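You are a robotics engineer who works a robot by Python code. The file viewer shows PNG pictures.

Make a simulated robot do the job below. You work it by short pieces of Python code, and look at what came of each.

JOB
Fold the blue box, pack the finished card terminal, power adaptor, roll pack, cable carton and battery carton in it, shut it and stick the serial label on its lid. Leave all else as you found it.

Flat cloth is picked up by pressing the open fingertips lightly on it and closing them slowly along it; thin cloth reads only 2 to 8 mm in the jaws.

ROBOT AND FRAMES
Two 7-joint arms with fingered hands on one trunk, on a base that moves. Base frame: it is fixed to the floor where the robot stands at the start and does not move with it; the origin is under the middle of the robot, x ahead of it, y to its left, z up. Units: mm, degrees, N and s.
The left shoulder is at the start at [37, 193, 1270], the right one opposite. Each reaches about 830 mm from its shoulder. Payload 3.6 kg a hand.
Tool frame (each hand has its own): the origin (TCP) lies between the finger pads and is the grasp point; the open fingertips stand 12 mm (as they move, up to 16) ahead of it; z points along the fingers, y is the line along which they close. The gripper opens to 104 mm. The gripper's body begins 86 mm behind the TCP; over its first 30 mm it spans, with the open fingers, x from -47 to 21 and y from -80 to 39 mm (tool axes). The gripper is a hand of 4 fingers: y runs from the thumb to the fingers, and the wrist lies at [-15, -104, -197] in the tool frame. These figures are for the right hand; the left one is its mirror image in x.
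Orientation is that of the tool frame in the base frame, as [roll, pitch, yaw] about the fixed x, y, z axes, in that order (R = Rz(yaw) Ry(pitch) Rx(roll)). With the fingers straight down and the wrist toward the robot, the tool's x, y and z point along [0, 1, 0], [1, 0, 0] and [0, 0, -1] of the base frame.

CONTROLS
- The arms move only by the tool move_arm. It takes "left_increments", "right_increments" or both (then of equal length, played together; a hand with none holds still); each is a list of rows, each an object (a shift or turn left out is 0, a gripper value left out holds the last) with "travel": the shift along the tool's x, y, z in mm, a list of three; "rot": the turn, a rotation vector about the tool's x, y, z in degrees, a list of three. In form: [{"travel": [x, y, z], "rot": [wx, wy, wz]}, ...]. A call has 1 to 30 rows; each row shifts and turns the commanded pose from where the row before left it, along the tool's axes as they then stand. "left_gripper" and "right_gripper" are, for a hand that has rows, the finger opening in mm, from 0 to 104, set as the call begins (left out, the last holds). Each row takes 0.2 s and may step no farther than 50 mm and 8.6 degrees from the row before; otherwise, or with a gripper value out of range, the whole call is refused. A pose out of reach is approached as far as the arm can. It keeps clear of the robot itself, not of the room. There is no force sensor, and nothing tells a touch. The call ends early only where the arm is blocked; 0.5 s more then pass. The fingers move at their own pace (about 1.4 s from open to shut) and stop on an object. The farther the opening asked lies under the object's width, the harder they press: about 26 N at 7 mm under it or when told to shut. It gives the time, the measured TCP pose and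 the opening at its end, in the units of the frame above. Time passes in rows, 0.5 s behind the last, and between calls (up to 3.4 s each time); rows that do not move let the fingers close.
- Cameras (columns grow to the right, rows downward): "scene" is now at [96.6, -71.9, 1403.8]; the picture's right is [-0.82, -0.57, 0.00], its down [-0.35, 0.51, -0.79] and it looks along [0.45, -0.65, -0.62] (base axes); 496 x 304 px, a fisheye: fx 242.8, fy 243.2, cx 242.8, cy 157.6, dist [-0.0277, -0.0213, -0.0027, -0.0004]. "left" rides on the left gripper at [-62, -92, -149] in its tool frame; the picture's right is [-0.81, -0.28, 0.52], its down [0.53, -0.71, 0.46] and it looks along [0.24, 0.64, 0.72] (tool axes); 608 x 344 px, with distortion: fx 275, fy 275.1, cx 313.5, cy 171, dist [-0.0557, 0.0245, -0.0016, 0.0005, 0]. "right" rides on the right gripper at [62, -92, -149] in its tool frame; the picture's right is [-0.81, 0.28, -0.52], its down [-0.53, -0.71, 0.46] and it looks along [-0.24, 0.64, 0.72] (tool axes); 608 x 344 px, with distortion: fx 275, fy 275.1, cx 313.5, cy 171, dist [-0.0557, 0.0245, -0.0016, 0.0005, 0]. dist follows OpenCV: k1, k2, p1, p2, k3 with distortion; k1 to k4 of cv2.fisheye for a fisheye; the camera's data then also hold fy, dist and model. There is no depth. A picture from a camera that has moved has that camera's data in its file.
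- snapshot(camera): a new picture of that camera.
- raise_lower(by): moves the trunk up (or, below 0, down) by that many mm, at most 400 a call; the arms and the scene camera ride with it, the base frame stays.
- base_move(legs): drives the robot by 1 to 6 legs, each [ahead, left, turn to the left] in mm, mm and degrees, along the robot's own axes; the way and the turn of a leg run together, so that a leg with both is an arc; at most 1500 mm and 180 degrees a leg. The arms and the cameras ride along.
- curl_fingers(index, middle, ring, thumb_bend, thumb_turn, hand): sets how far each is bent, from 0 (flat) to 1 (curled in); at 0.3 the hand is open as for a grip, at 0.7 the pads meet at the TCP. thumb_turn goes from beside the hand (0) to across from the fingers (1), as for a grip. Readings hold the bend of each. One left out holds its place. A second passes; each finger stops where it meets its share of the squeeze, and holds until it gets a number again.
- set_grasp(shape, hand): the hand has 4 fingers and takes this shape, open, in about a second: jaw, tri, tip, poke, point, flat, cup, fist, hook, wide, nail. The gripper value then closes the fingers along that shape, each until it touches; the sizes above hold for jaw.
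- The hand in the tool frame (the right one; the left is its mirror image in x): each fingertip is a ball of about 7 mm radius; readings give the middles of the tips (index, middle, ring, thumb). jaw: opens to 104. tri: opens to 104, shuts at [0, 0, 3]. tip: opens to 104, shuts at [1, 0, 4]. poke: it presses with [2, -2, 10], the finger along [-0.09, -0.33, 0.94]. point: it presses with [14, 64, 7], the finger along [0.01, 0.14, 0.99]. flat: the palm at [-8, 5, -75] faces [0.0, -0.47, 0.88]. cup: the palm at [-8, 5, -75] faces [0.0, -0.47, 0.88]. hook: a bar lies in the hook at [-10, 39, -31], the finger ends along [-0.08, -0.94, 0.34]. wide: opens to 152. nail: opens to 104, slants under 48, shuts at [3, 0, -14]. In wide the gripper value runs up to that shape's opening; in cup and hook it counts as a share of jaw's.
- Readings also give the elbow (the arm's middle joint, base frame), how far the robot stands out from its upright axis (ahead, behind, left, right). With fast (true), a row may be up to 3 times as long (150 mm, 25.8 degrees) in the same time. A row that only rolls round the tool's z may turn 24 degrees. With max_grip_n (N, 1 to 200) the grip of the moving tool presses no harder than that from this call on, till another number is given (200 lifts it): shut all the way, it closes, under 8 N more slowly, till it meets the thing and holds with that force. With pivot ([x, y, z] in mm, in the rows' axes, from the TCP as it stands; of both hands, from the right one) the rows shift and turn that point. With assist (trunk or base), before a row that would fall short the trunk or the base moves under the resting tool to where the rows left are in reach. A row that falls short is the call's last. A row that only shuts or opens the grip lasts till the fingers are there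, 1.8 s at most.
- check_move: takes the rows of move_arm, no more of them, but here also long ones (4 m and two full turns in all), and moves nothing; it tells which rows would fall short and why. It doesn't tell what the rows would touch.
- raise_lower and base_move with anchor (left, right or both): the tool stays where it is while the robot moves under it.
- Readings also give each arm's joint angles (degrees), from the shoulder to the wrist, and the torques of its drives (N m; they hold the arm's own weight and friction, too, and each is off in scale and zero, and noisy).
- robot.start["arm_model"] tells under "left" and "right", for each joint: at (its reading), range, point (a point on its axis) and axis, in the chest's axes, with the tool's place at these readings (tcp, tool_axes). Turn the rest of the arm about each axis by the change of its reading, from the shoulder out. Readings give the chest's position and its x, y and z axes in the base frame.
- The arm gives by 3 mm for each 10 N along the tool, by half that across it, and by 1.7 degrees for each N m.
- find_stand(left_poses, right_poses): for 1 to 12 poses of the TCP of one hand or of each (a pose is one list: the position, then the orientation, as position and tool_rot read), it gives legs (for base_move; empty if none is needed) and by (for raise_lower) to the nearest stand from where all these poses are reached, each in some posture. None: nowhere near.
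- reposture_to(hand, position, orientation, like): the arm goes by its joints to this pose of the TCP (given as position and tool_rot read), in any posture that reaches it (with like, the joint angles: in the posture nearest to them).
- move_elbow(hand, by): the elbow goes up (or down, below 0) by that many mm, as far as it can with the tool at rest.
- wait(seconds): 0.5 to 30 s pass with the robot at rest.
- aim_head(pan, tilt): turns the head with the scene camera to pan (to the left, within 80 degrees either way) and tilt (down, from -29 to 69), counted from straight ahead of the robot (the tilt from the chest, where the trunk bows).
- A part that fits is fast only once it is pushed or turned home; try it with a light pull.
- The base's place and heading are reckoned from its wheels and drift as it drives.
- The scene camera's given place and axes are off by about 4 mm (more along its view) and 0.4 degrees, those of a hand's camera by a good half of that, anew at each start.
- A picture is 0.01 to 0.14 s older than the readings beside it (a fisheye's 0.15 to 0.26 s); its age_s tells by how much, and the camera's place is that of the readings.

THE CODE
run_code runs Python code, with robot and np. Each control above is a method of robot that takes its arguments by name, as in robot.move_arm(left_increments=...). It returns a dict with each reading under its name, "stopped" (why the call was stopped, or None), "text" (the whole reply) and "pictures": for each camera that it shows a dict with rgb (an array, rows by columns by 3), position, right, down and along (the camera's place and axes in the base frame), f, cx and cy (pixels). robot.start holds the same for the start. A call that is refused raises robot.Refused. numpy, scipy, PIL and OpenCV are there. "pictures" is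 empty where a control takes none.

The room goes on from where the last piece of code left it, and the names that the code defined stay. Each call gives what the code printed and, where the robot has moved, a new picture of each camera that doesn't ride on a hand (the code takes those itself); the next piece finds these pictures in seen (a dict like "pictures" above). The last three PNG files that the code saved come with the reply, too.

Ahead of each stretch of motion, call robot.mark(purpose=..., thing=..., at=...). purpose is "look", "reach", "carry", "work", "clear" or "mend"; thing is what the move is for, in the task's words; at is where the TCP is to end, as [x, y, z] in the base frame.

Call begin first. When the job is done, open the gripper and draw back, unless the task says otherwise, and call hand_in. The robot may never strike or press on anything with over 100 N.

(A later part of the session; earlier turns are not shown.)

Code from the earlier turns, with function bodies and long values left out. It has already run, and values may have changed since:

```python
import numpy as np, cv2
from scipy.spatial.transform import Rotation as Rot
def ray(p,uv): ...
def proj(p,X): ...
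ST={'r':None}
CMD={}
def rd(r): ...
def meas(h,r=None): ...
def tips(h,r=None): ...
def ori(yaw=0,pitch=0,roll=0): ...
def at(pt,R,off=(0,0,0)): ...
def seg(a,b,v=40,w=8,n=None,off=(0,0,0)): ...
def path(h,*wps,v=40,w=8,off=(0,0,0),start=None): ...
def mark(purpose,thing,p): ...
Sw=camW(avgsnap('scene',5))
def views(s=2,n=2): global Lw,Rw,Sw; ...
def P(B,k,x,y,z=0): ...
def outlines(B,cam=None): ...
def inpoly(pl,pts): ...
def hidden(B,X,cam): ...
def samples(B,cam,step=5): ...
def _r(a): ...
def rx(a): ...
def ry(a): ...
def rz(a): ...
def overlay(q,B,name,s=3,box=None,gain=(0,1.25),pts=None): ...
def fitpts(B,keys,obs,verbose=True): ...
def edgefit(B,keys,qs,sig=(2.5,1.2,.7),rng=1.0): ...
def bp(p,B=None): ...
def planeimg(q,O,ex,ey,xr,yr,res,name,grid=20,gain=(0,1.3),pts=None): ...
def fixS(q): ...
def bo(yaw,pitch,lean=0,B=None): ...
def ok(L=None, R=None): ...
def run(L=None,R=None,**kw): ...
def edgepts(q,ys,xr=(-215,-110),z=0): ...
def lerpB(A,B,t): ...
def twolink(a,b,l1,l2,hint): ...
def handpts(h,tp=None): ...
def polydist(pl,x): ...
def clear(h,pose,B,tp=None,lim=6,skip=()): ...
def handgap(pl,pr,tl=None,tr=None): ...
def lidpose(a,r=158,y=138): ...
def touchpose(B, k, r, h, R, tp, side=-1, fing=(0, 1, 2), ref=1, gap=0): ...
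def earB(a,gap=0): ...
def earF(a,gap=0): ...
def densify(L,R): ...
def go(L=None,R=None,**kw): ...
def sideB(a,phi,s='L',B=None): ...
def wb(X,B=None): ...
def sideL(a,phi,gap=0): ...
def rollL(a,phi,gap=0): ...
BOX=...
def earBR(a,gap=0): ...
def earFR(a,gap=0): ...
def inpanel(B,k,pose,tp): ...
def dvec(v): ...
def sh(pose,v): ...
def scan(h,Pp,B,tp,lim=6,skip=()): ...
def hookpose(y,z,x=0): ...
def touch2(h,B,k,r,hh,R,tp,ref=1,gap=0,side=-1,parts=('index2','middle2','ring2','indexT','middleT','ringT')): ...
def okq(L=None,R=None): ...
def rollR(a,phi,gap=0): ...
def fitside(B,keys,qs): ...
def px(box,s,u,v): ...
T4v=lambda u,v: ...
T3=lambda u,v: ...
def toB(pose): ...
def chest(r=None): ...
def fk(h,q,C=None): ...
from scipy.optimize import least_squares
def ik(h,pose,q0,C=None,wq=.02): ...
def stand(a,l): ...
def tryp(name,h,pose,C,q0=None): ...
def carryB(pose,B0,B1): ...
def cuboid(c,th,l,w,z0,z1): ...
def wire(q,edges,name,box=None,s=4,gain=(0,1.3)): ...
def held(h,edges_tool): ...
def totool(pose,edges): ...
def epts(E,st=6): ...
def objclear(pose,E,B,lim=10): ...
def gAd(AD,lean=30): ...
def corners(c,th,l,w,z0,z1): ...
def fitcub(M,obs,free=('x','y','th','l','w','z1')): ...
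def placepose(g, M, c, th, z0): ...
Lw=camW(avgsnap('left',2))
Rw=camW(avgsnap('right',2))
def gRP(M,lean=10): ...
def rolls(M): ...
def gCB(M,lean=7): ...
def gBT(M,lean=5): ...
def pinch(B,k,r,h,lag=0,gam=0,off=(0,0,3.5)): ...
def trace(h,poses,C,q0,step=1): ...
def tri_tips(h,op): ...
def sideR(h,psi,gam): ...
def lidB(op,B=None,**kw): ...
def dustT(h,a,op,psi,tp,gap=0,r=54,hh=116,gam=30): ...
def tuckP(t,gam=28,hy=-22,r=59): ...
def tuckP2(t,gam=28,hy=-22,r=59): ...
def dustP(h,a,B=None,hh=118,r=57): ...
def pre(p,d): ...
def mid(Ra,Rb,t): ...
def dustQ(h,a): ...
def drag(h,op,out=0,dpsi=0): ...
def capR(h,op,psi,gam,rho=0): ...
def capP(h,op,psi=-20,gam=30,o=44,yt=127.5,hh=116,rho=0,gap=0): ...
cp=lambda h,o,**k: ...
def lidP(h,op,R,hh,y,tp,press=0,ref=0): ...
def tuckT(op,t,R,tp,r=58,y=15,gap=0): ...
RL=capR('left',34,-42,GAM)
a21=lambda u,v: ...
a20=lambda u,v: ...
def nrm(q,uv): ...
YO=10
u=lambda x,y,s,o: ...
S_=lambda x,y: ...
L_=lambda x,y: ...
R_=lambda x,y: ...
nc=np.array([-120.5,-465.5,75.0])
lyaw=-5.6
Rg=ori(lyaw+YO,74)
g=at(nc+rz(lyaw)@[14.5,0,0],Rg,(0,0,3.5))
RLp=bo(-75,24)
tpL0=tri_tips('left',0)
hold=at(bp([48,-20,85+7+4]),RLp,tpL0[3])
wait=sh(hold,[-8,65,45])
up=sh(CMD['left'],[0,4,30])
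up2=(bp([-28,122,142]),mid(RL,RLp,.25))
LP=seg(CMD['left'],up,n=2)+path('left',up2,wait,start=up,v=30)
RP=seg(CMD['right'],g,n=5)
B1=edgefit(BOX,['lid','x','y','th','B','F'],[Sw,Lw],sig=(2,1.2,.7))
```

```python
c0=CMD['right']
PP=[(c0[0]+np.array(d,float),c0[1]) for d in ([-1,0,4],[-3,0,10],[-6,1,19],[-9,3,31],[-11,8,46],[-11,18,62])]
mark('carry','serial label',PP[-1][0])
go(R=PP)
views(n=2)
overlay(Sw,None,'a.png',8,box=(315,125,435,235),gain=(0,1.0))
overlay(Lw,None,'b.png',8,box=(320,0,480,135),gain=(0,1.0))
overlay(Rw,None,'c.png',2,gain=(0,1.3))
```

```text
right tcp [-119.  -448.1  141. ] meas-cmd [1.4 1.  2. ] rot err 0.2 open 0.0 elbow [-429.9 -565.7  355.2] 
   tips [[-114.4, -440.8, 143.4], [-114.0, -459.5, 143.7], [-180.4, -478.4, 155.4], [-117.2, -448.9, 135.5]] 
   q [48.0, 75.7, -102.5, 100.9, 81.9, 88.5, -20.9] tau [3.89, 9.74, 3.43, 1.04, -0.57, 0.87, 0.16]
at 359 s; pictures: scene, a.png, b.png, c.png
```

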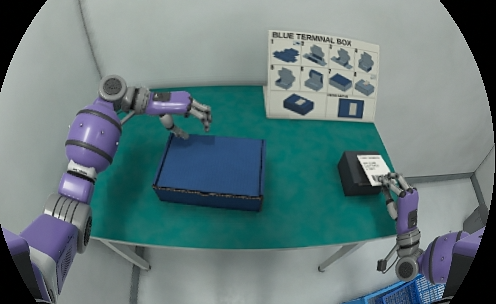

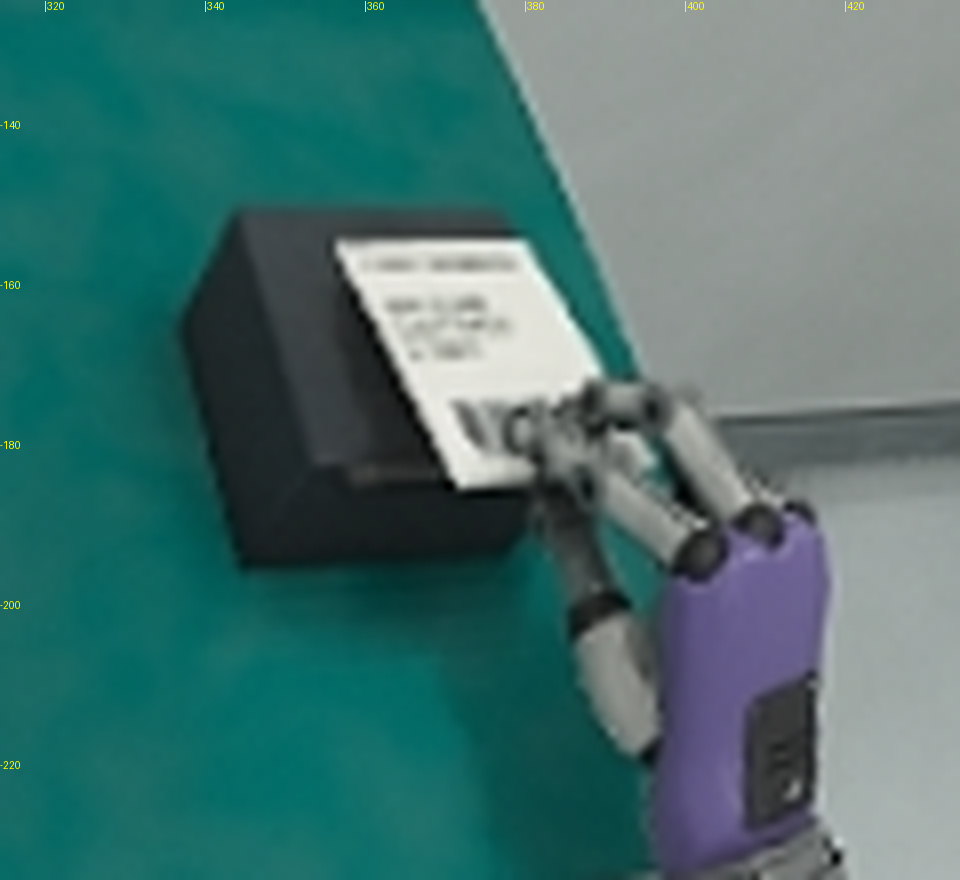

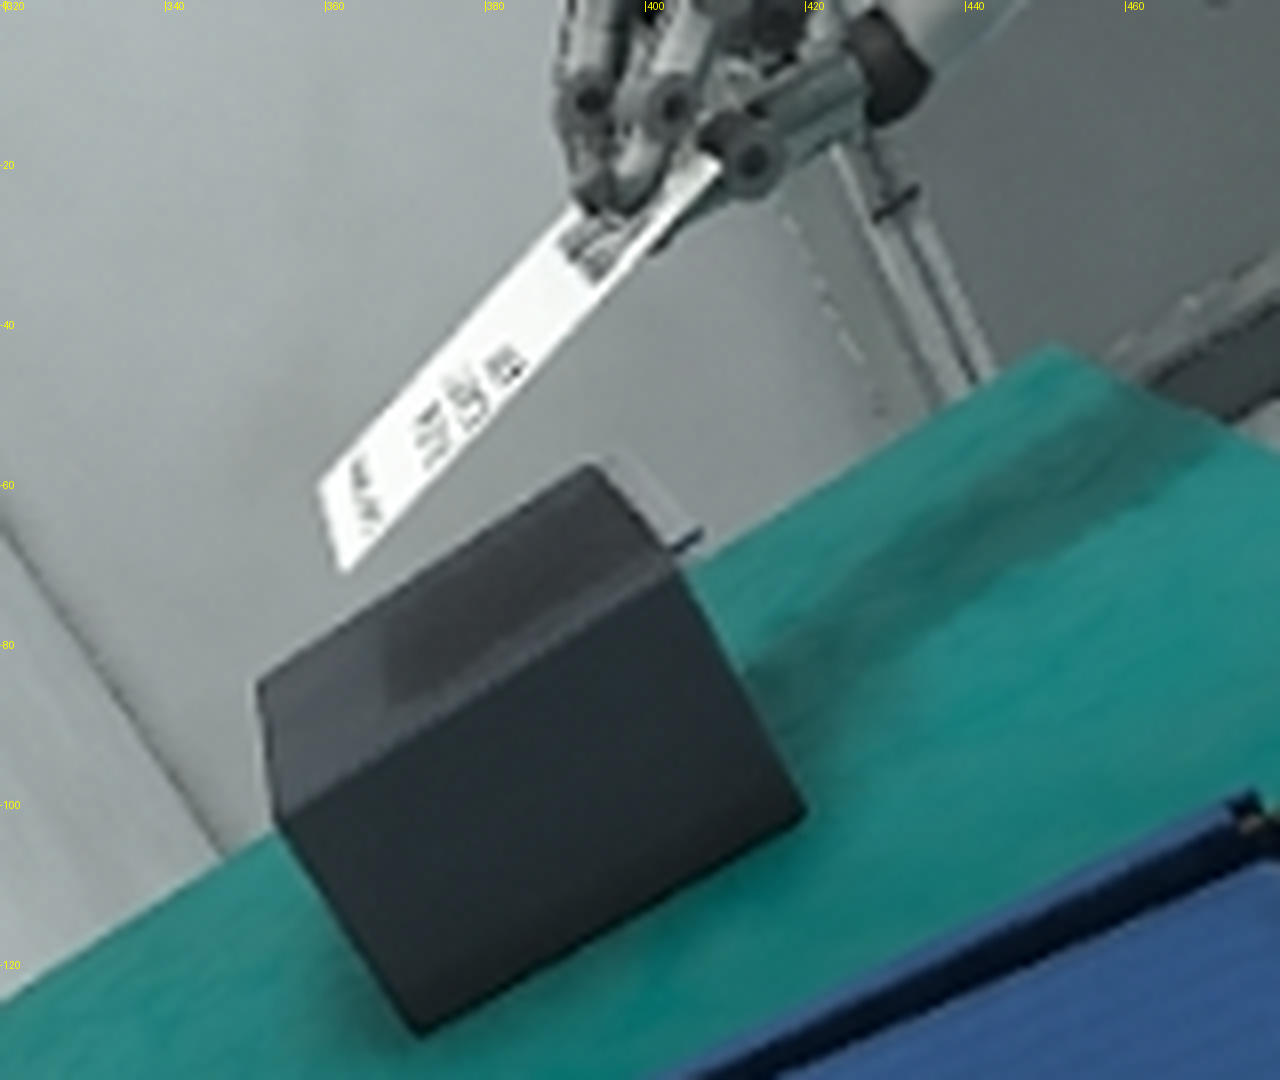

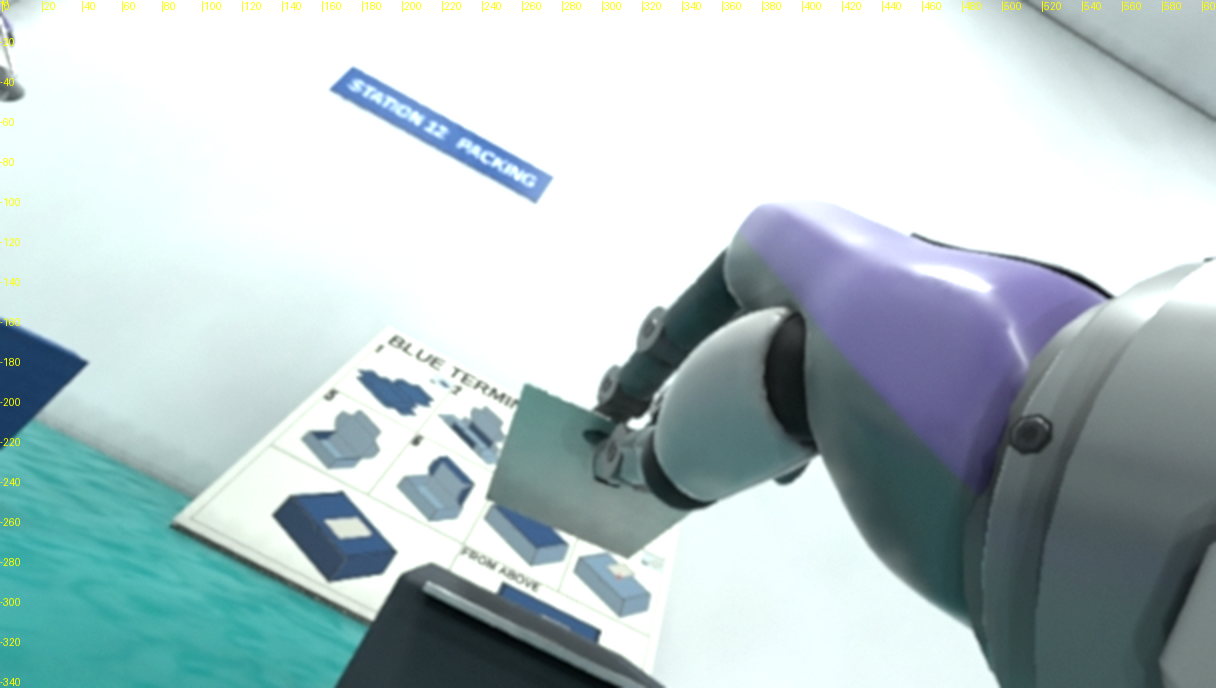

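```python
LC={'NL':[-57.5,38,0],'NR':[-57.5,-38,0],'FL':[57.5,38,0],'FR':[57.5,-38,0]}
def fitlab(obs,p0,R0):
    def f(x):
        R=Rot.from_rotvec(x[3:],degrees=True).as_matrix()@R0
        return np.concatenate([w*(proj(q,(x[:3]+R@np.array(LC[k],float))[None])[0]-np.array(uv)) for q,k,uv,w in obs])
    s=least_squares(f,np.r_[p0,0,0,0]); print('res',s.fun.round(1)); return s.x[:3],Rot.from_rotvec(s.x[3:],degrees=True).as_matrix()@R0
obs=[(Sw,k,u(*xy,8,(315,125)),.7) for k,xy in (('FL',(334,240)),('FR',(525,239)),('NL',(457,489)))]+[(Lw,k,u(*xy,8,(320,0)),.5) for k,xy in (('FL',(344,574)),('FR',(316,483)),('NL',(722,165)))]+[(Rw,k,u(*xy,2,(0,0)),1) for k,xy in (('NL',(523,383)),('FL',(486,497)),('FR',(627,558)))]
lp,lR=fitlab(obs,np.array([-75,-450,125.]),ry(18))
m=meas('right'); lt=(m[1].T@(lp-m[0]),m[1].T@lR); print(lp,Rot.from_matrix(lR).as_euler('xyz',degrees=True),lt[0],lt[1].round(2))
def labpose(tilt,dz=0,dx=0,dy=0):
    R=rz(BOX['th'])@ry(tilt); far=bp([57.5+dx,-20+dy,84.5+dz]); c=far-R@[57.5,0,0]; Rh=R@lt[1].T
    return (c-Rh@lt[0],Rh)
for t in (14,17,20,23): p=labpose(t); print(t,wb(p[0]).round(),clear('right',p,BOX,None,lim=14))
```

```text
res [ 0.6 -0.8  0.6 -1.2  0.7 -0.5  0.2  0.5  0.5  0.9  1.   1.1  0.  -0.2 -1.1 -0.4  1.   0.4]
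[ -79.  -455.2  130.1] [-3.7 13.2 -8.5] [-10.2   0.5  40.8] [[-0.2  1.   0. ]
 [ 0.1  0.   1. ]
 [ 1.   0.2 -0. ]]
14 [-39. -19. 110.] {'thumb1/F': -2, 'thumb1/lid': 4, 'thumb1/tuck': 4, 'thumb2/F': 1, 'thumb2/lid': 5, 'thumb2/tuck': 5, 'thumbT/lid': 13}
17 [-37. -19. 115.] {'thumb1/F': 5, 'thumb1/lid': 10, 'thumb1/tuck': 10, 'thumb2/F': 9, 'thumb2/lid': 12, 'thumb2/tuck': 12}
20 [-36. -19. 120.] {'thumb1/F': 13}
23 [-34. -19. 125.] {}
at 359 s; pictures: none, as the robot has not moved
```

```python
TILT=19
hv=labpose(TILT,dz=10)
c0=CMD['right']
RP=path('right',((c0[0]+hv[0])/2+[-12,0,16],mid(c0[1],hv[1],.5)),(sh(hv,[-2,-40,8])),hv+(22,),v=40)
hold=at(bp([47,-20,95.5]),RLp,tpL0[3]); hvL=sh(hold,[0,14,26])
LP=[CMD['left']]*(len(RP)-4)+seg(CMD['left'],hvL,n=4)
scan('right',RP,BOX,None,lim=12); print(len(RP),okq(L=LP,R=RP),handgap(hvL,hv,tpL0),handgap(hold,labpose(TILT),tpL0))
mark('carry','serial label',labpose(TILT)[0])
go(L=LP,R=RP,lg=0)
views(n=3)
m=meas('right'); pc=lambda m:np.array([m[0]+m[1]@(lt[0]+lt[1]@np.array(v,float)) for v in LC.values()])
print(wb(pc(m)).round(1))
overlay(Sw,None,'a.png',8,box=(145,115,290,225),gain=(0,1.0),pts=pc(m))
overlay(Lw,None,'b.png',2,gain=(0,1.0),pts=pc(m))
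overlay(Rw,None,'c.png',2,gain=(0,1.3),pts=pc(m))
```

```text
12 ok (58, np.str_('index2'), np.str_('middleT')) (53, np.str_('thumb1'), np.str_('indexT'))
left tcp [ 73.3 -75.4 127.2] meas-cmd [ 0.7 -0.5 -0.2] rot err 0.2 open 0.0 elbow [-191.7  184.5  218.9] 
   tips [[67.5, -81.4, 125.5], [82.4, -76.6, 124.4], [96.8, -43.6, 182.0], [73.3, -75.3, 125.3]] 
   q [51.5, 19.3, -18.8, 75.5, 83.0, -78.5, -66.6] tau [18.55, 1.72, 5.57, 4.28, 1.14, 0.1, 0.25]
right tcp [-10.2 -61.8 128.3] meas-cmd [1.4 1.6 0. ] rot err 0.3 open 0.0 elbow [-293.8 -338.6  184. ] 
   tips [[-6.2, -54.1, 128.2], [-4.3, -71.5, 132.3], [-72.8, -87.8, 145.7], [-10.4, -64.4, 124.2]] 
   q [47.8, 15.7, -94.0, 94.3, 103.5, 86.2, -71.8] tau [7.18, -1.86, 3.78, 4.38, -0.87, 0.02, 0.12]
[[-50.3  19.8 131.8]
 [-50.1 -56.2 131.9]
 [ 58.6  20.1  94.9]
 [ 58.8 -55.9  95. ]]
at 362 s; pictures: scene, a.png, b.png, c.png
```

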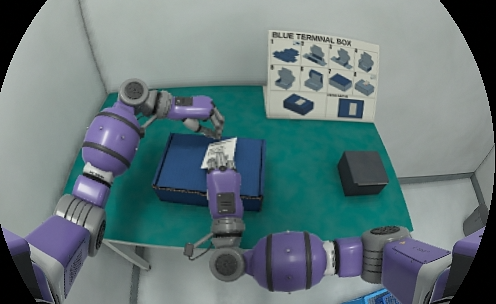

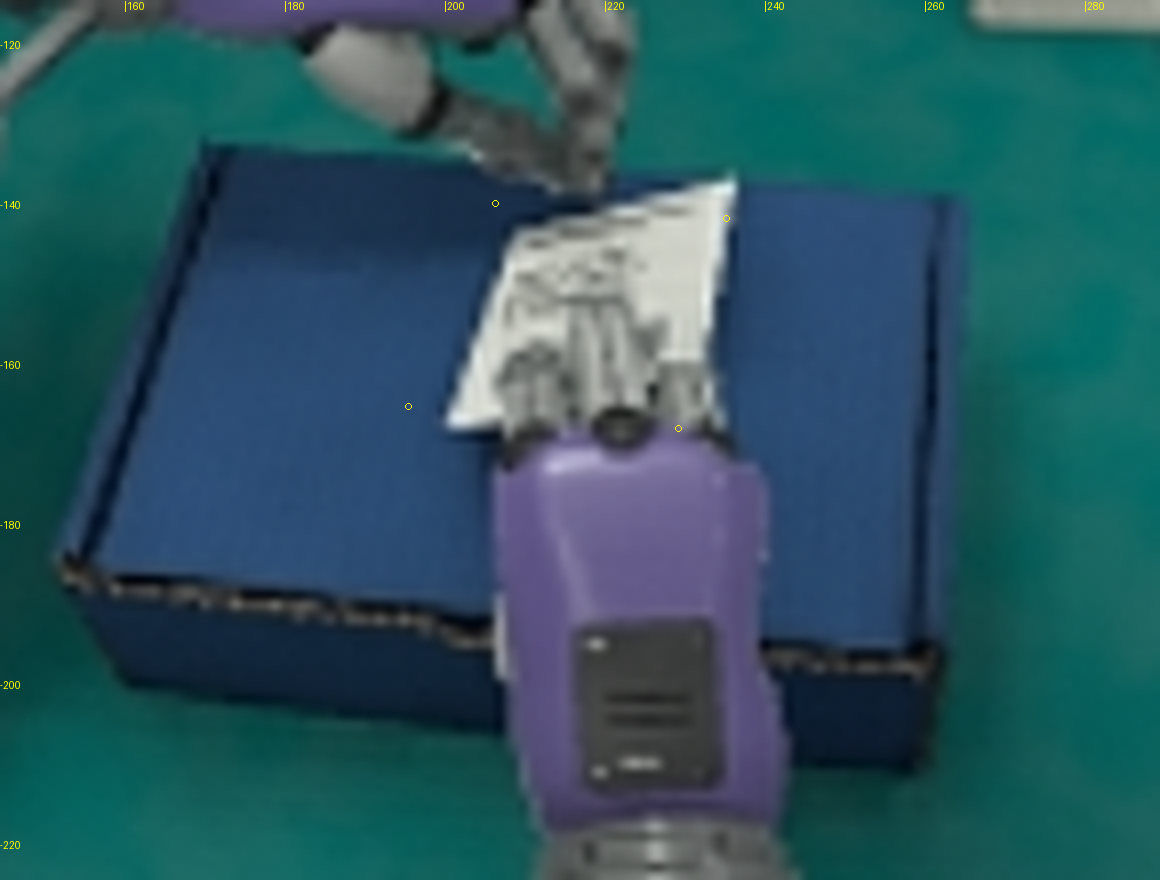

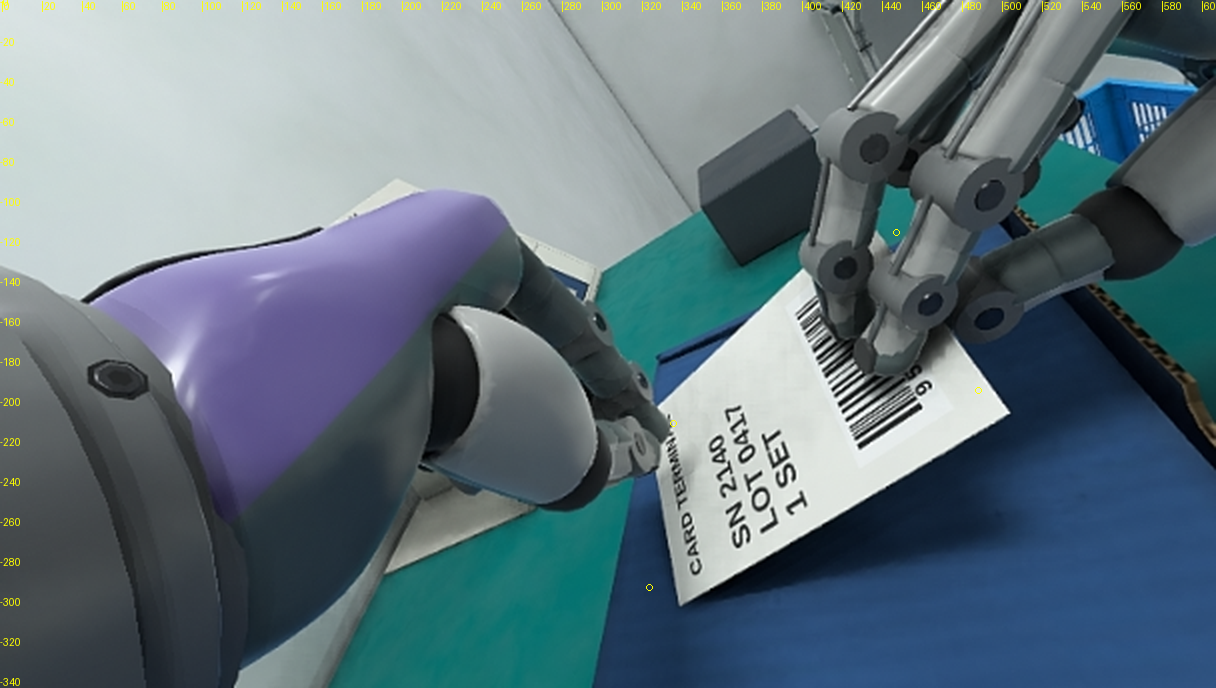

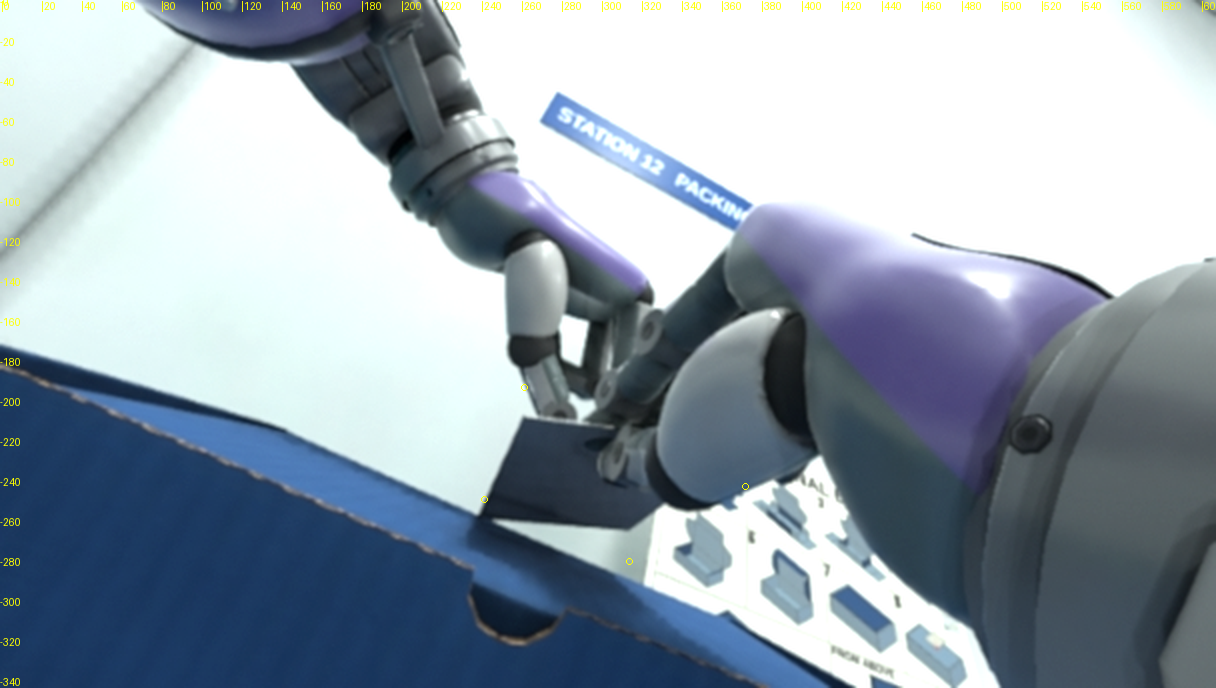

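```python
obs=[(Sw,k,u(*xy,8,(145,115)),.6) for k,xy in (('FL',(513,236)),('FR',(738,174)),('NL',(443,428)))]+[(Lw,k,u(*xy,2,(0,0)),.8) for k,xy in (('FL',(679,605)),('NL',(1010,412)))]+[(Rw,k,u(*xy,2,(0,0)),1) for k,xy in (('NL',(523,417)),('FL',(480,517)),('FR',(629,529)))]
lp,lR=fitlab(obs,m[0]+m[1]@lt[0],m[1]@lt[1])
lt_old=lt; lt=(m[1].T@(lp-m[0]),m[1].T@lR)
print(wb(lp),Rot.from_matrix(rz(-BOX['th'])@lR).as_euler('xyz',degrees=True),lt[0]); print(wb(pc(m)).round(1))
print('tips in label',((tips('right')-lp)@lR).round(1))
for t in (17,20,23):
    p=labpose(t); print(t,wb(p[0]).round(),clear('right',p,BOX,None,lim=14),okq(R=seg(CMD['right'],p,n=5)))
trace('right',seg(CMD['right'],labpose(19),n=5),chest(),ST['r']['right_joint angles'],step=2)
B1=edgefit(dict(BOX),['lid','x','y','th','z'],[Sw,Lw,Rw],sig=(1.2,.7),rng=.5)
overlay(Lw,B1,'b.png',2,gain=(0,1.3),pts=pc(m)); overlay(Rw,B1,'c.png',2,gain=(0,1.3),pts=pc(m)); overlay(Sw,B1,'a.png',8,box=(145,115,290,225),gain=(0,1.3),pts=pc(m))
```

```text
res [-1.3 -0.3 -1.8  0.1 -1.8  0.9 -1.2 -1.9 -0.5 -2.2 -2.   0.8 -2.4  1.1  0.5  0.1]
[  5.1 -17.1 115.6] [-19.3  18.6   1.5] [-9.3  2.8 41. ]
[[-54.4  17.2 122.1]
 [-44.4 -54.3 145.8]
 [ 54.6  20.1  85.3]
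 [ 64.5 -51.4 109.1]]
tips in label [[ -39.8    8.9    3. ]
 [ -36.1   -8.7    2.7]
 [-101.1  -33.9  -14.2]
 [ -40.5    0.1   -4.8]]
17 [-38. -19. 113.] {'thumb1/F': 2, 'thumb1/lid': 8, 'thumb1/tuck': 8, 'thumb2/F': 5, 'thumb2/lid': 9, 'thumb2/tuck': 9} ok
20 [-36. -19. 118.] {'thumb1/F': 9, 'thumb2/F': 13} ok
23 [-34. -19. 123.] {} ok
  0 [-36, -19, 126] e0.0 [47, 14, -93, 92, 103, 88, -68] elb [-297, -334, 180] wr [-233, -65, 95] sw 457
  2 [-37, -19, 121] e0.0 [45, 11, -92, 88, 101, 92, -61] elb [-303, -315, 173] wr [-232, -49, 86] sw 472
  4 [-37, -19, 117] e0.0 [43, 8, -90, 83, 101, 95, -54] elb [-308, -296, 168] wr [-230, -32, 78] sw 487
{'lid': 90.4, 'x': 24.4, 'y': -52.6, 'th': -12.4, 'z': 2.0}
at 362 s; pictures: scene, b.png, c.png, a.png
```

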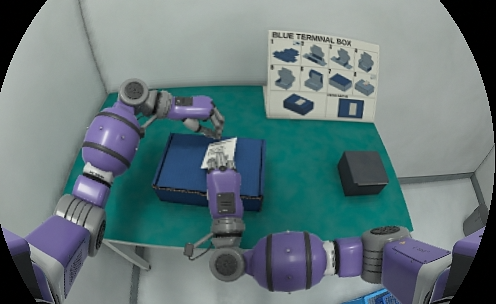

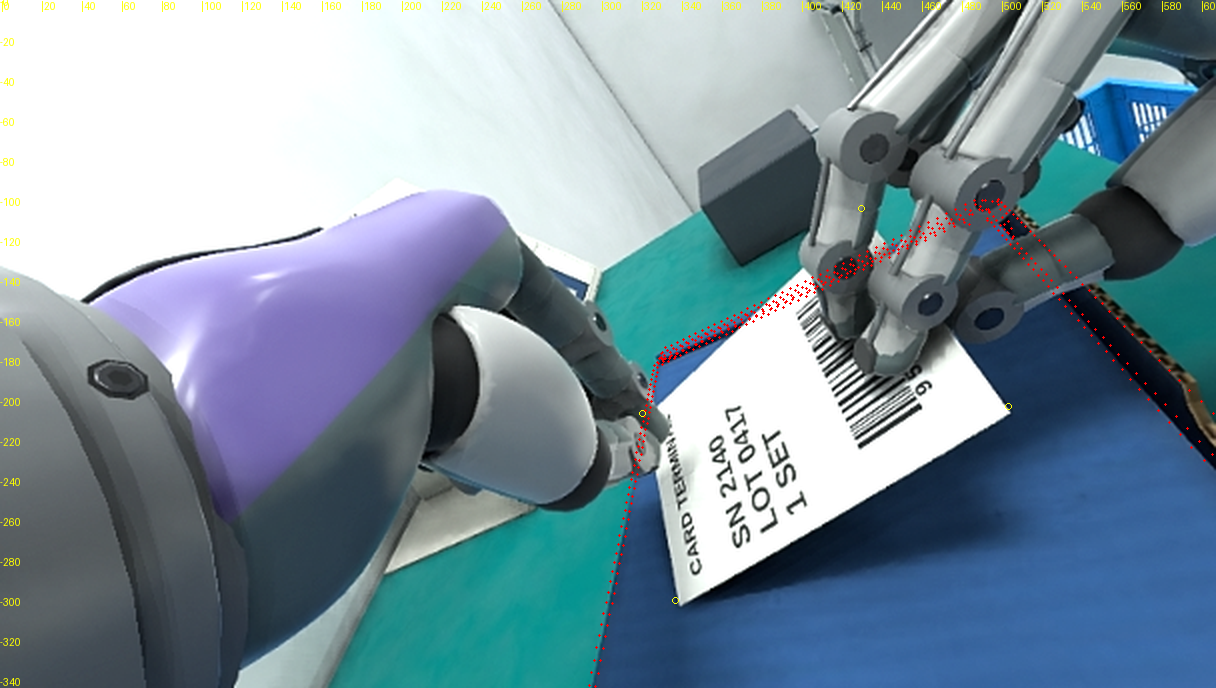

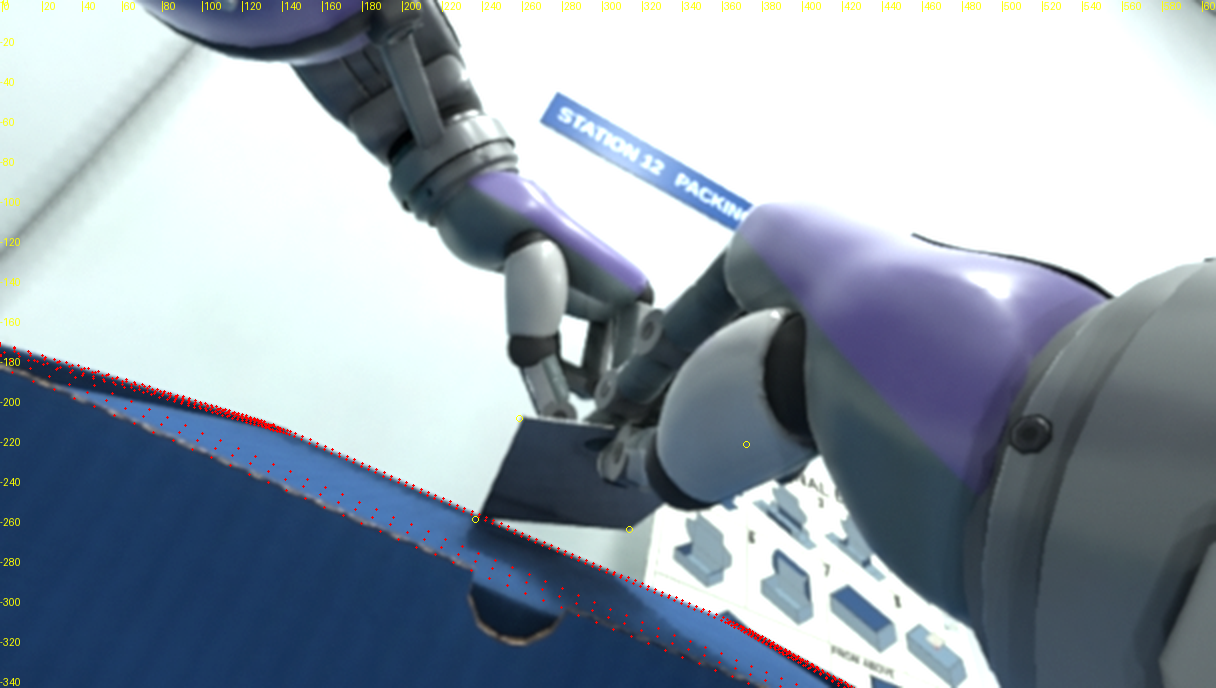

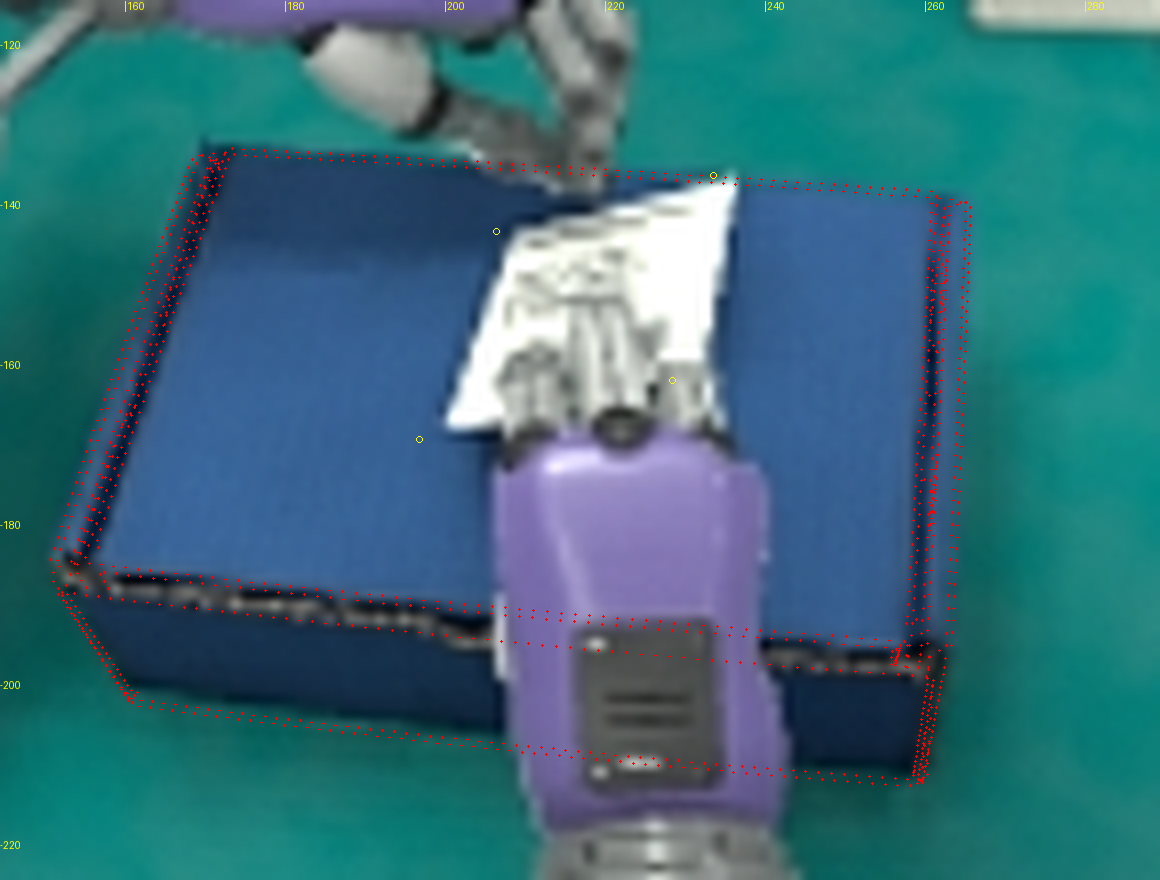

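```python
def oz(q,uv,z):
    d=ray(q,uv)[0]; return wb(q['position']+d*(z-q['position'][2])/d[2]).round(1)
for nm,xy,z in (('box BL',(203,143),84.5),('box BR',(970,200),84.5),('box FL',(53,560),83),('box FR',(945,652),83),('lid FL',(88,565),82.5),('lid FR',(912,645),82.5),('lab FL',(513,236),85),('lab FR',(738,174),109),('lab NL',(443,428),122)):
    print('S',nm,oz(Sw,u(*xy,8,(145,115)),z))
for nm,xy,z in (('box BR',(656,357),84.5),('lid back',(592,686),84.5),('lid back',(624,520),84.5),('front wall',(1215,440),83),('lab FL',(679,605),85),('lab NL',(1010,412),122)):
    print('L',nm,oz(Lw,u(*xy,2,(0,0)),z))
print('R',oz(Rw,u(473,567,2,(0,0)),83),oz(Rw,u(565,608,2,(0,0)),83),wb(Rw['position']))
```

```text
S box BL [ 87.2 133.9  84.5]
S box BR [  84.4 -134.1   84.5]
S box FL [-84.6 134.4  83. ]
S box FR [ -85.  -133.9   83. ]
S lid FL [-84.6 122.6  82.5]
S lid FR [ -83.3 -124.5   82.5]
S lab FL [53.6 14.3 85. ]
S lab FR [ 65.8 -59.  109. ]
S lab NL [-49.7  11.3 122. ]
L box BR [  87.2 -132.5   84.5]
L lid back [84.5 43.6 84.5]
L lid back [ 85.7 -21.1  84.5]
L front wall [-89.4   8.4  83. ]
L lab FL [53.4 21.8 85. ]
L lab NL [-54.1  18.7 122. ]
R [-75.8  11.   83. ] [-79.5 -12.5  83. ] [-218.2   10.2  101.4]
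at 362 s; pictures: none, as the robot has not moved
```

```python
tg=labpose(20,dz=.8,dx=.5,dy=3.5)
RP=seg(CMD['right'],tg,n=5); RP=[sh(p,[0,0,d]) for p,d in zip(RP,(2,3,3,2,0))]
mL=meas('left'); io=mL[1].T@(tips('left')[0]-mL[0])
pin=lambda x,y,z:at(bp([x,y,z]),RLp,io)
LP=[CMD['left']]*2+seg(CMD['left'],pin(46,-21,104),n=3)+[pin(46,-21,99),pin(46,-21,96),pin(46,-21,94)]
for p in RP: print(wb(pc(p))[:,2].round(1))
mark('carry','serial label',tg[0])
go(L=LP,R=RP)
views(n=3); m=meas('right'); print(wb(pc(m)).round(1),wb(tips('left')).round(1))
overlay(Sw,None,'a.png',8,box=(145,115,290,225),gain=(0,1.0),pts=np.array([bp([x,y,84.5]) for x in (57.5,-57.5) for y in (18,-58)]))
overlay(Lw,None,'b.png',2,gain=(0,1.0),pts=pc(m))
overlay(Rw,None,'c.png',2,gain=(0,1.3),pts=pc(m))
```

```text
[124.6 143.6  87.  106.1]
[126.1 140.4  88.1 102.4]
[126.6 136.2  88.2  97.8]
[126.1 130.9  87.2  92.1]
[124.6 124.6  85.3  85.3]
left tcp [ 74.4 -76.8  99.1] meas-cmd [0.7 0.6 3.4] rot err 0.3 open 0.0 elbow [-196.3  180.2  212.9] 
   tips [[68.8, -84.7, 97.6], [83.6, -78.1, 96.3], [98.5, -45.1, 157.7], [74.0, -77.9, 99.0]] 
   q [50.5, 17.9, -19.1, 70.8, 82.9, -76.7, -71.7] tau [15.29, 1.68, 4.0, 2.54, 0.04, -0.25, 0.19]
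right tcp [ -8.8 -59.2 119. ] meas-cmd [1.6 0.5 0. ] rot err 0.5 open 0.0 elbow [-306.6 -293.7  168.4] 
   tips [[-3.9, -52.5, 121.3], [-4.4, -70.4, 120.0], [-75.1, -80.3, 126.3], [-8.8, -59.9, 113.0]] 
   q [43.1, 7.4, -89.7, 84.0, 101.9, 94.5, -55.7] tau [7.85, -3.27, 3.57, 4.54, -0.99, 0.19, 0.11]
[[-48.7  22.4 124.3]
 [-48.5 -53.6 124.9]
 [ 59.4  22.5  85.2]
 [ 59.7 -53.5  85.8]] [[ 47.1 -22.   97.6]
 [ 60.  -12.3  96.3]
 [ 67.3  23.2 157.7]
 [ 50.6 -14.2  99. ]]
at 365 s; pictures: scene, a.png, b.png, c.png
```

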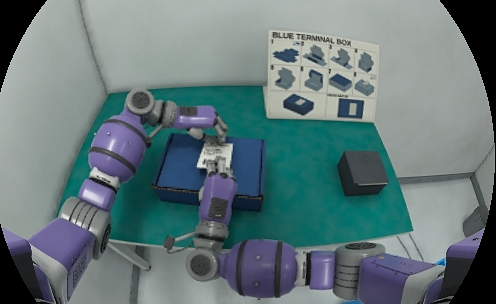

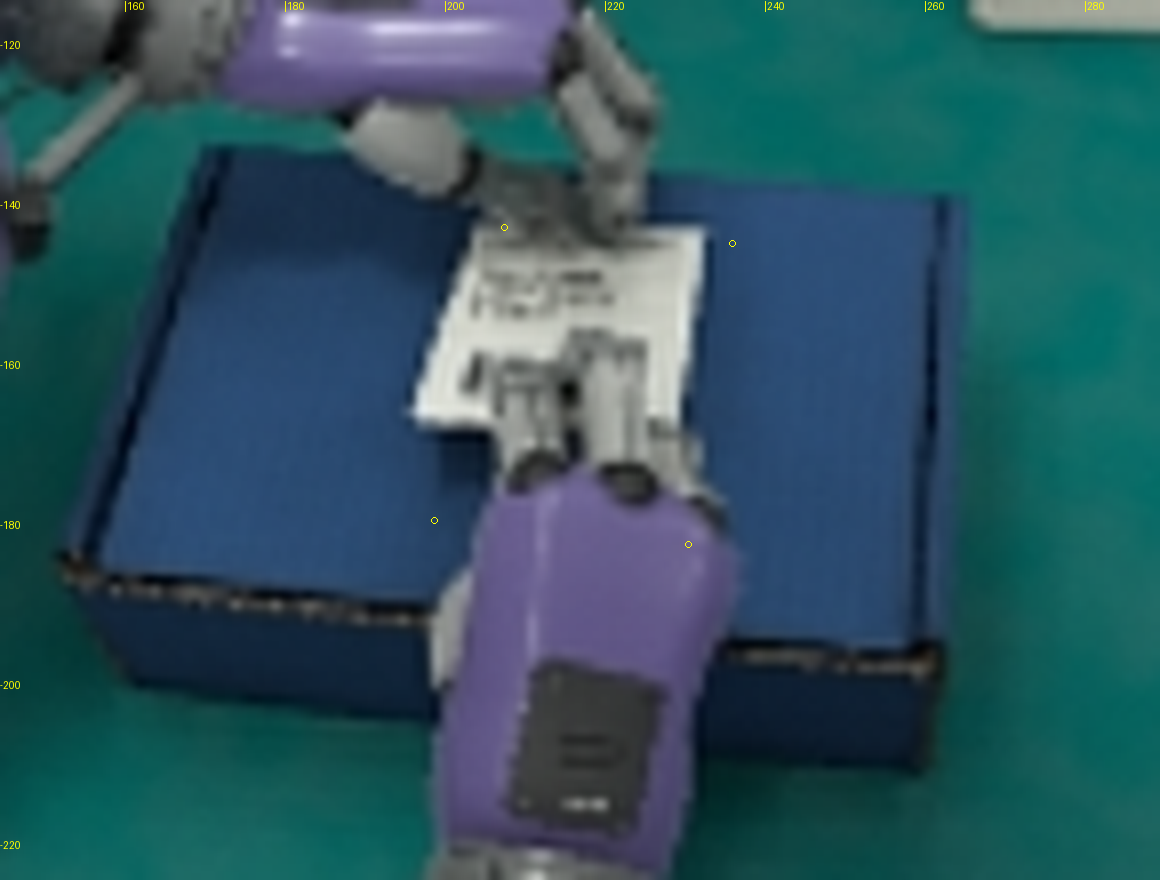

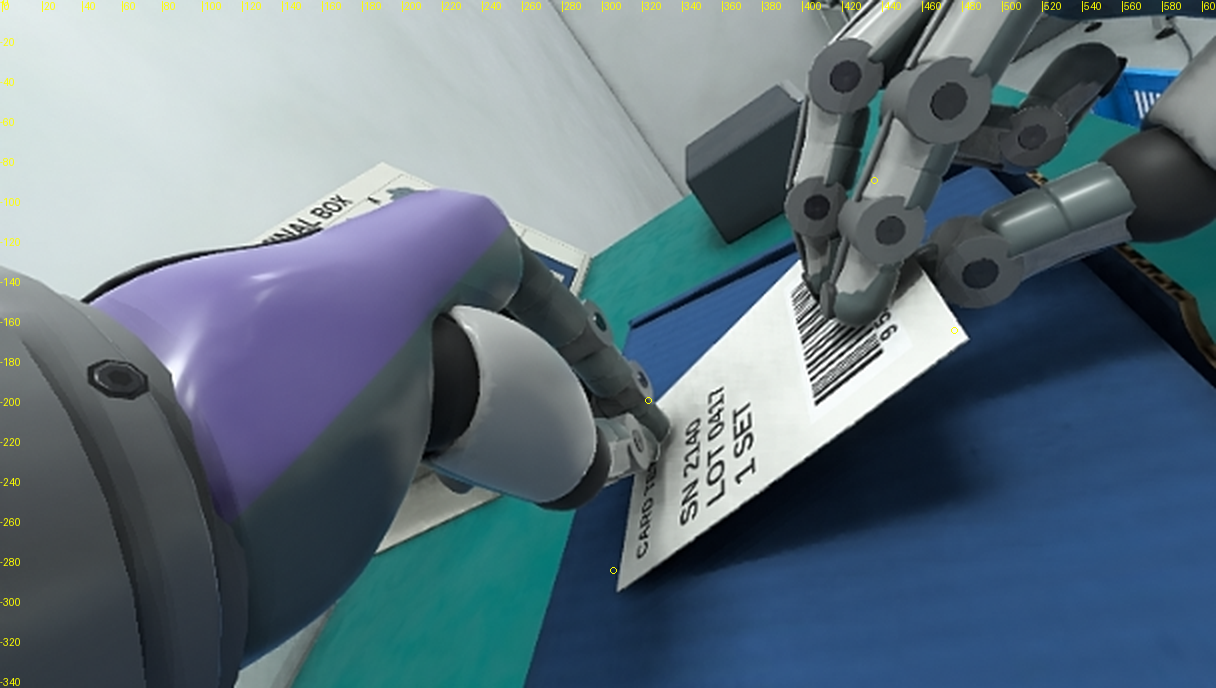

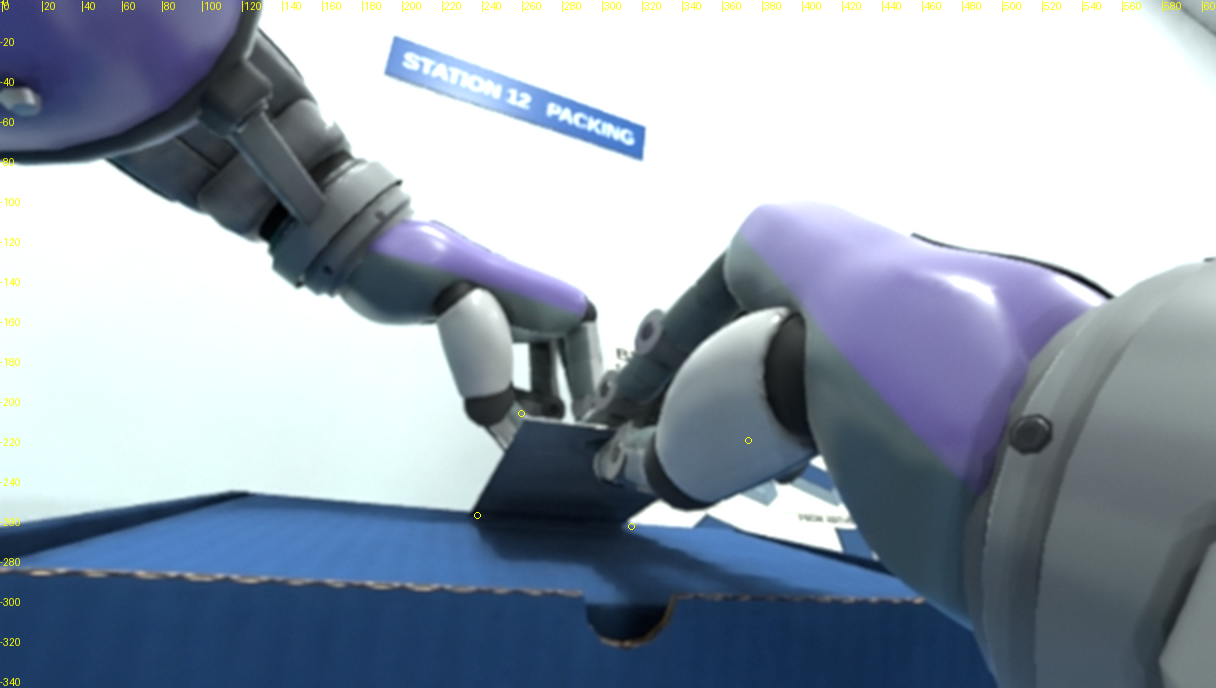

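```python
def corners(q,box,thr=None,s=8):
    im=cv2.resize(q['rgb'][box[1]:box[3],box[0]:box[2]],None,fx=s,fy=s,interpolation=cv2.INTER_CUBIC); return im
for nm,xy,z in (('box BL',(203,143),84.5),('box BR',(970,200),84.5),('lab FL',(475,221),85),('lab FR',(707,228),85.5),('lab NL',(406,420),123)):
    print('S',nm,oz(Sw,u(*xy,8,(145,115)),z))
for nm,xy,z in (('box BR',(629,323),84.5),('lid back',(525,686),84.5),('lab FL',(617,591),85),('lab NL',(969,339),123)):
    print('L',nm,oz(Lw,u(*xy,2,(0,0)),z))
obs=[(Sw,k,u(*xy,8,(145,115)),.8) for k,xy in (('FL',(475,221)),('FR',(707,228)),('NL',(406,420)))]+[(Lw,k,u(*xy,2,(0,0)),.6) for k,xy in (('FL',(617,591)),('NL',(969,339)))]+[(Rw,k,u(*xy,2,(0,0)),1) for k,xy in (('NL',(523,419)),('FL',(471,514)),('FR',(627,523)))]
lp,lR=fitlab(obs,m[0]+m[1]@lt[0],m[1]@lt[1]); lt=(m[1].T@(lp-m[0]),m[1].T@lR)
print(wb(lp),Rot.from_matrix(rz(-BOX['th'])@lR).as_euler('xyz',degrees=True)); print(wb(pc(m)).round(1))
print('notch',[wb(Rw['position']+ray(Rw,u(*xy,2,(0,0)))[0]*k).round(1) for xy in ((584,594),(677,597)) for k in (125,135,145)])
overlay(Sw,None,'a.png',14,box=(188,130,248,185),gain=(0,1.0))
```

```text
S box BL [ 87.2 134.   84.5]
S box BR [  84.4 -134.2   84.5]
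S lab FL [58.9 28.2 85. ]
S lab FR [ 62.6 -48.9  85.5]
S lab NL [-48.9  22.2 123. ]
L box BR [  87.7 -132.6   84.5]
L lid back [84.5 52.7 84.5]
L lab FL [56.8 29.4 85. ]
L lab NL [-50.2  24.3 123. ]
res [ 0.6  0.2  0.2  0.  -0.2  0.6 -0.5 -2.7 -0.2 -1.  -0.9  0.5 -0.9  1.2 -1.6  0.1]
[  5.5 -13.6 104.5] [-1.6 19.   1.9]
[[-50.4  22.5 122.3]
 [-47.2 -53.4 124.3]
 [ 58.3  26.1  84.8]
 [ 61.5 -49.8  86.8]]
notch [array([-93.8,  10.4,  84.4]), array([-84.3,   7.8,  82.5]), array([-74.9,   5.2,  80.5]), array([-100.2,   -7.8,   85.7]), array([-91.2, -11.9,  83.8]), array([-82.3, -16. ,  82. ])]
at 365 s; pictures: a.png
```

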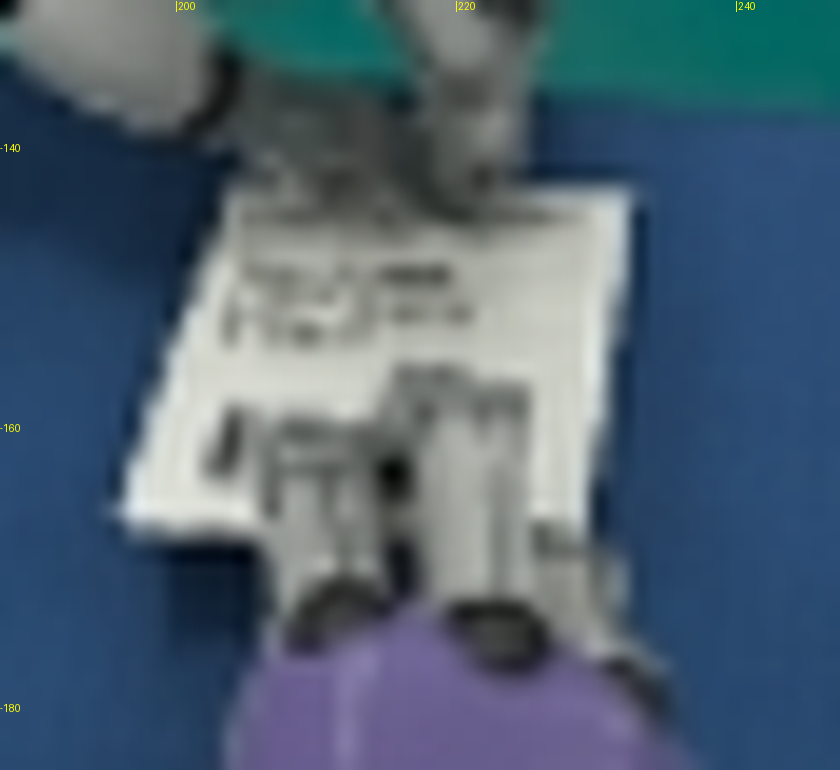

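```python
c0=CMD['right']; piv=bp([60.3,-10.8,85]); Rz_=rz(-2.6)
tg2=(piv+Rz_@(c0[0]-piv)+dvec([-2.8,-9.0,0]),Rz_@c0[1])
RP=[c0,sh(c0,[0,0,3])]+[sh(p,[0,0,3]) for p in seg(c0,tg2,n=2)]+[tg2]*3
LP=[pin(46,-21,102),pin(46,-22,106),pin(45,-24,106),pin(44,-25,106),pin(44,-25,102),pin(44,-25,98),pin(44,-25,95.5)]
mark('carry','serial label',tg2[0])
go(L=LP,R=RP)
views(n=3); m=meas('right'); print(wb(pc(m)).round(1),wb(tips('left')).round(1))
TG=np.array([bp([x,y,z]) for x,z in ((57.5,85),(-51,123)) for y in (18,-58)])
overlay(Sw,None,'a.png',8,box=(145,115,290,225),gain=(0,1.0),pts=TG)
overlay(Lw,None,'b.png',2,gain=(0,1.0),pts=TG)
overlay(Rw,None,'c.png',2,gain=(0,1.3),pts=TG)
```

```text
left tcp [ 70.4 -79.4  97.7] meas-cmd [-0.6  1.5  0.5] rot err 0.3 open 0.0 elbow [-195.3  180.2  214.5] 
   tips [[64.8, -87.2, 96.2], [79.5, -80.7, 94.9], [94.6, -47.7, 156.2], [70.3, -79.8, 96.4]] 
   q [50.1, 17.7, -19.3, 71.6, 82.6, -76.4, -71.1] tau [16.56, 1.34, 4.27, 3.16, 0.41, -0.09, 0.18]
right tcp [-12.9 -62.4 119.3] meas-cmd [1.4 1.3 0.3] rot err 0.2 open 0.0 elbow [-309.3 -288.3  167.7] 
   tips [[-7.7, -55.9, 121.6], [-8.6, -74.6, 120.1], [-80.2, -80.5, 126.4], [-12.2, -62.2, 113.9]] 
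   q [42.1, 6.6, -88.8, 83.4, 101.1, 96.4, -56.5] tau [7.12, -4.23, 2.93, 4.29, -0.93, 0.3, 0.12]
[[-52.   19.2 122.8]
 [-52.3 -56.8 124.4]
 [ 56.7  18.1  85.3]
 [ 56.4 -57.9  86.9]] [[ 43.7 -25.4  96.2]
 [ 56.6 -15.7  94.9]
 [ 64.   19.8 156.2]
 [ 47.4 -16.9  96.4]]
at 366 s; pictures: scene, a.png, b.png, c.png
```

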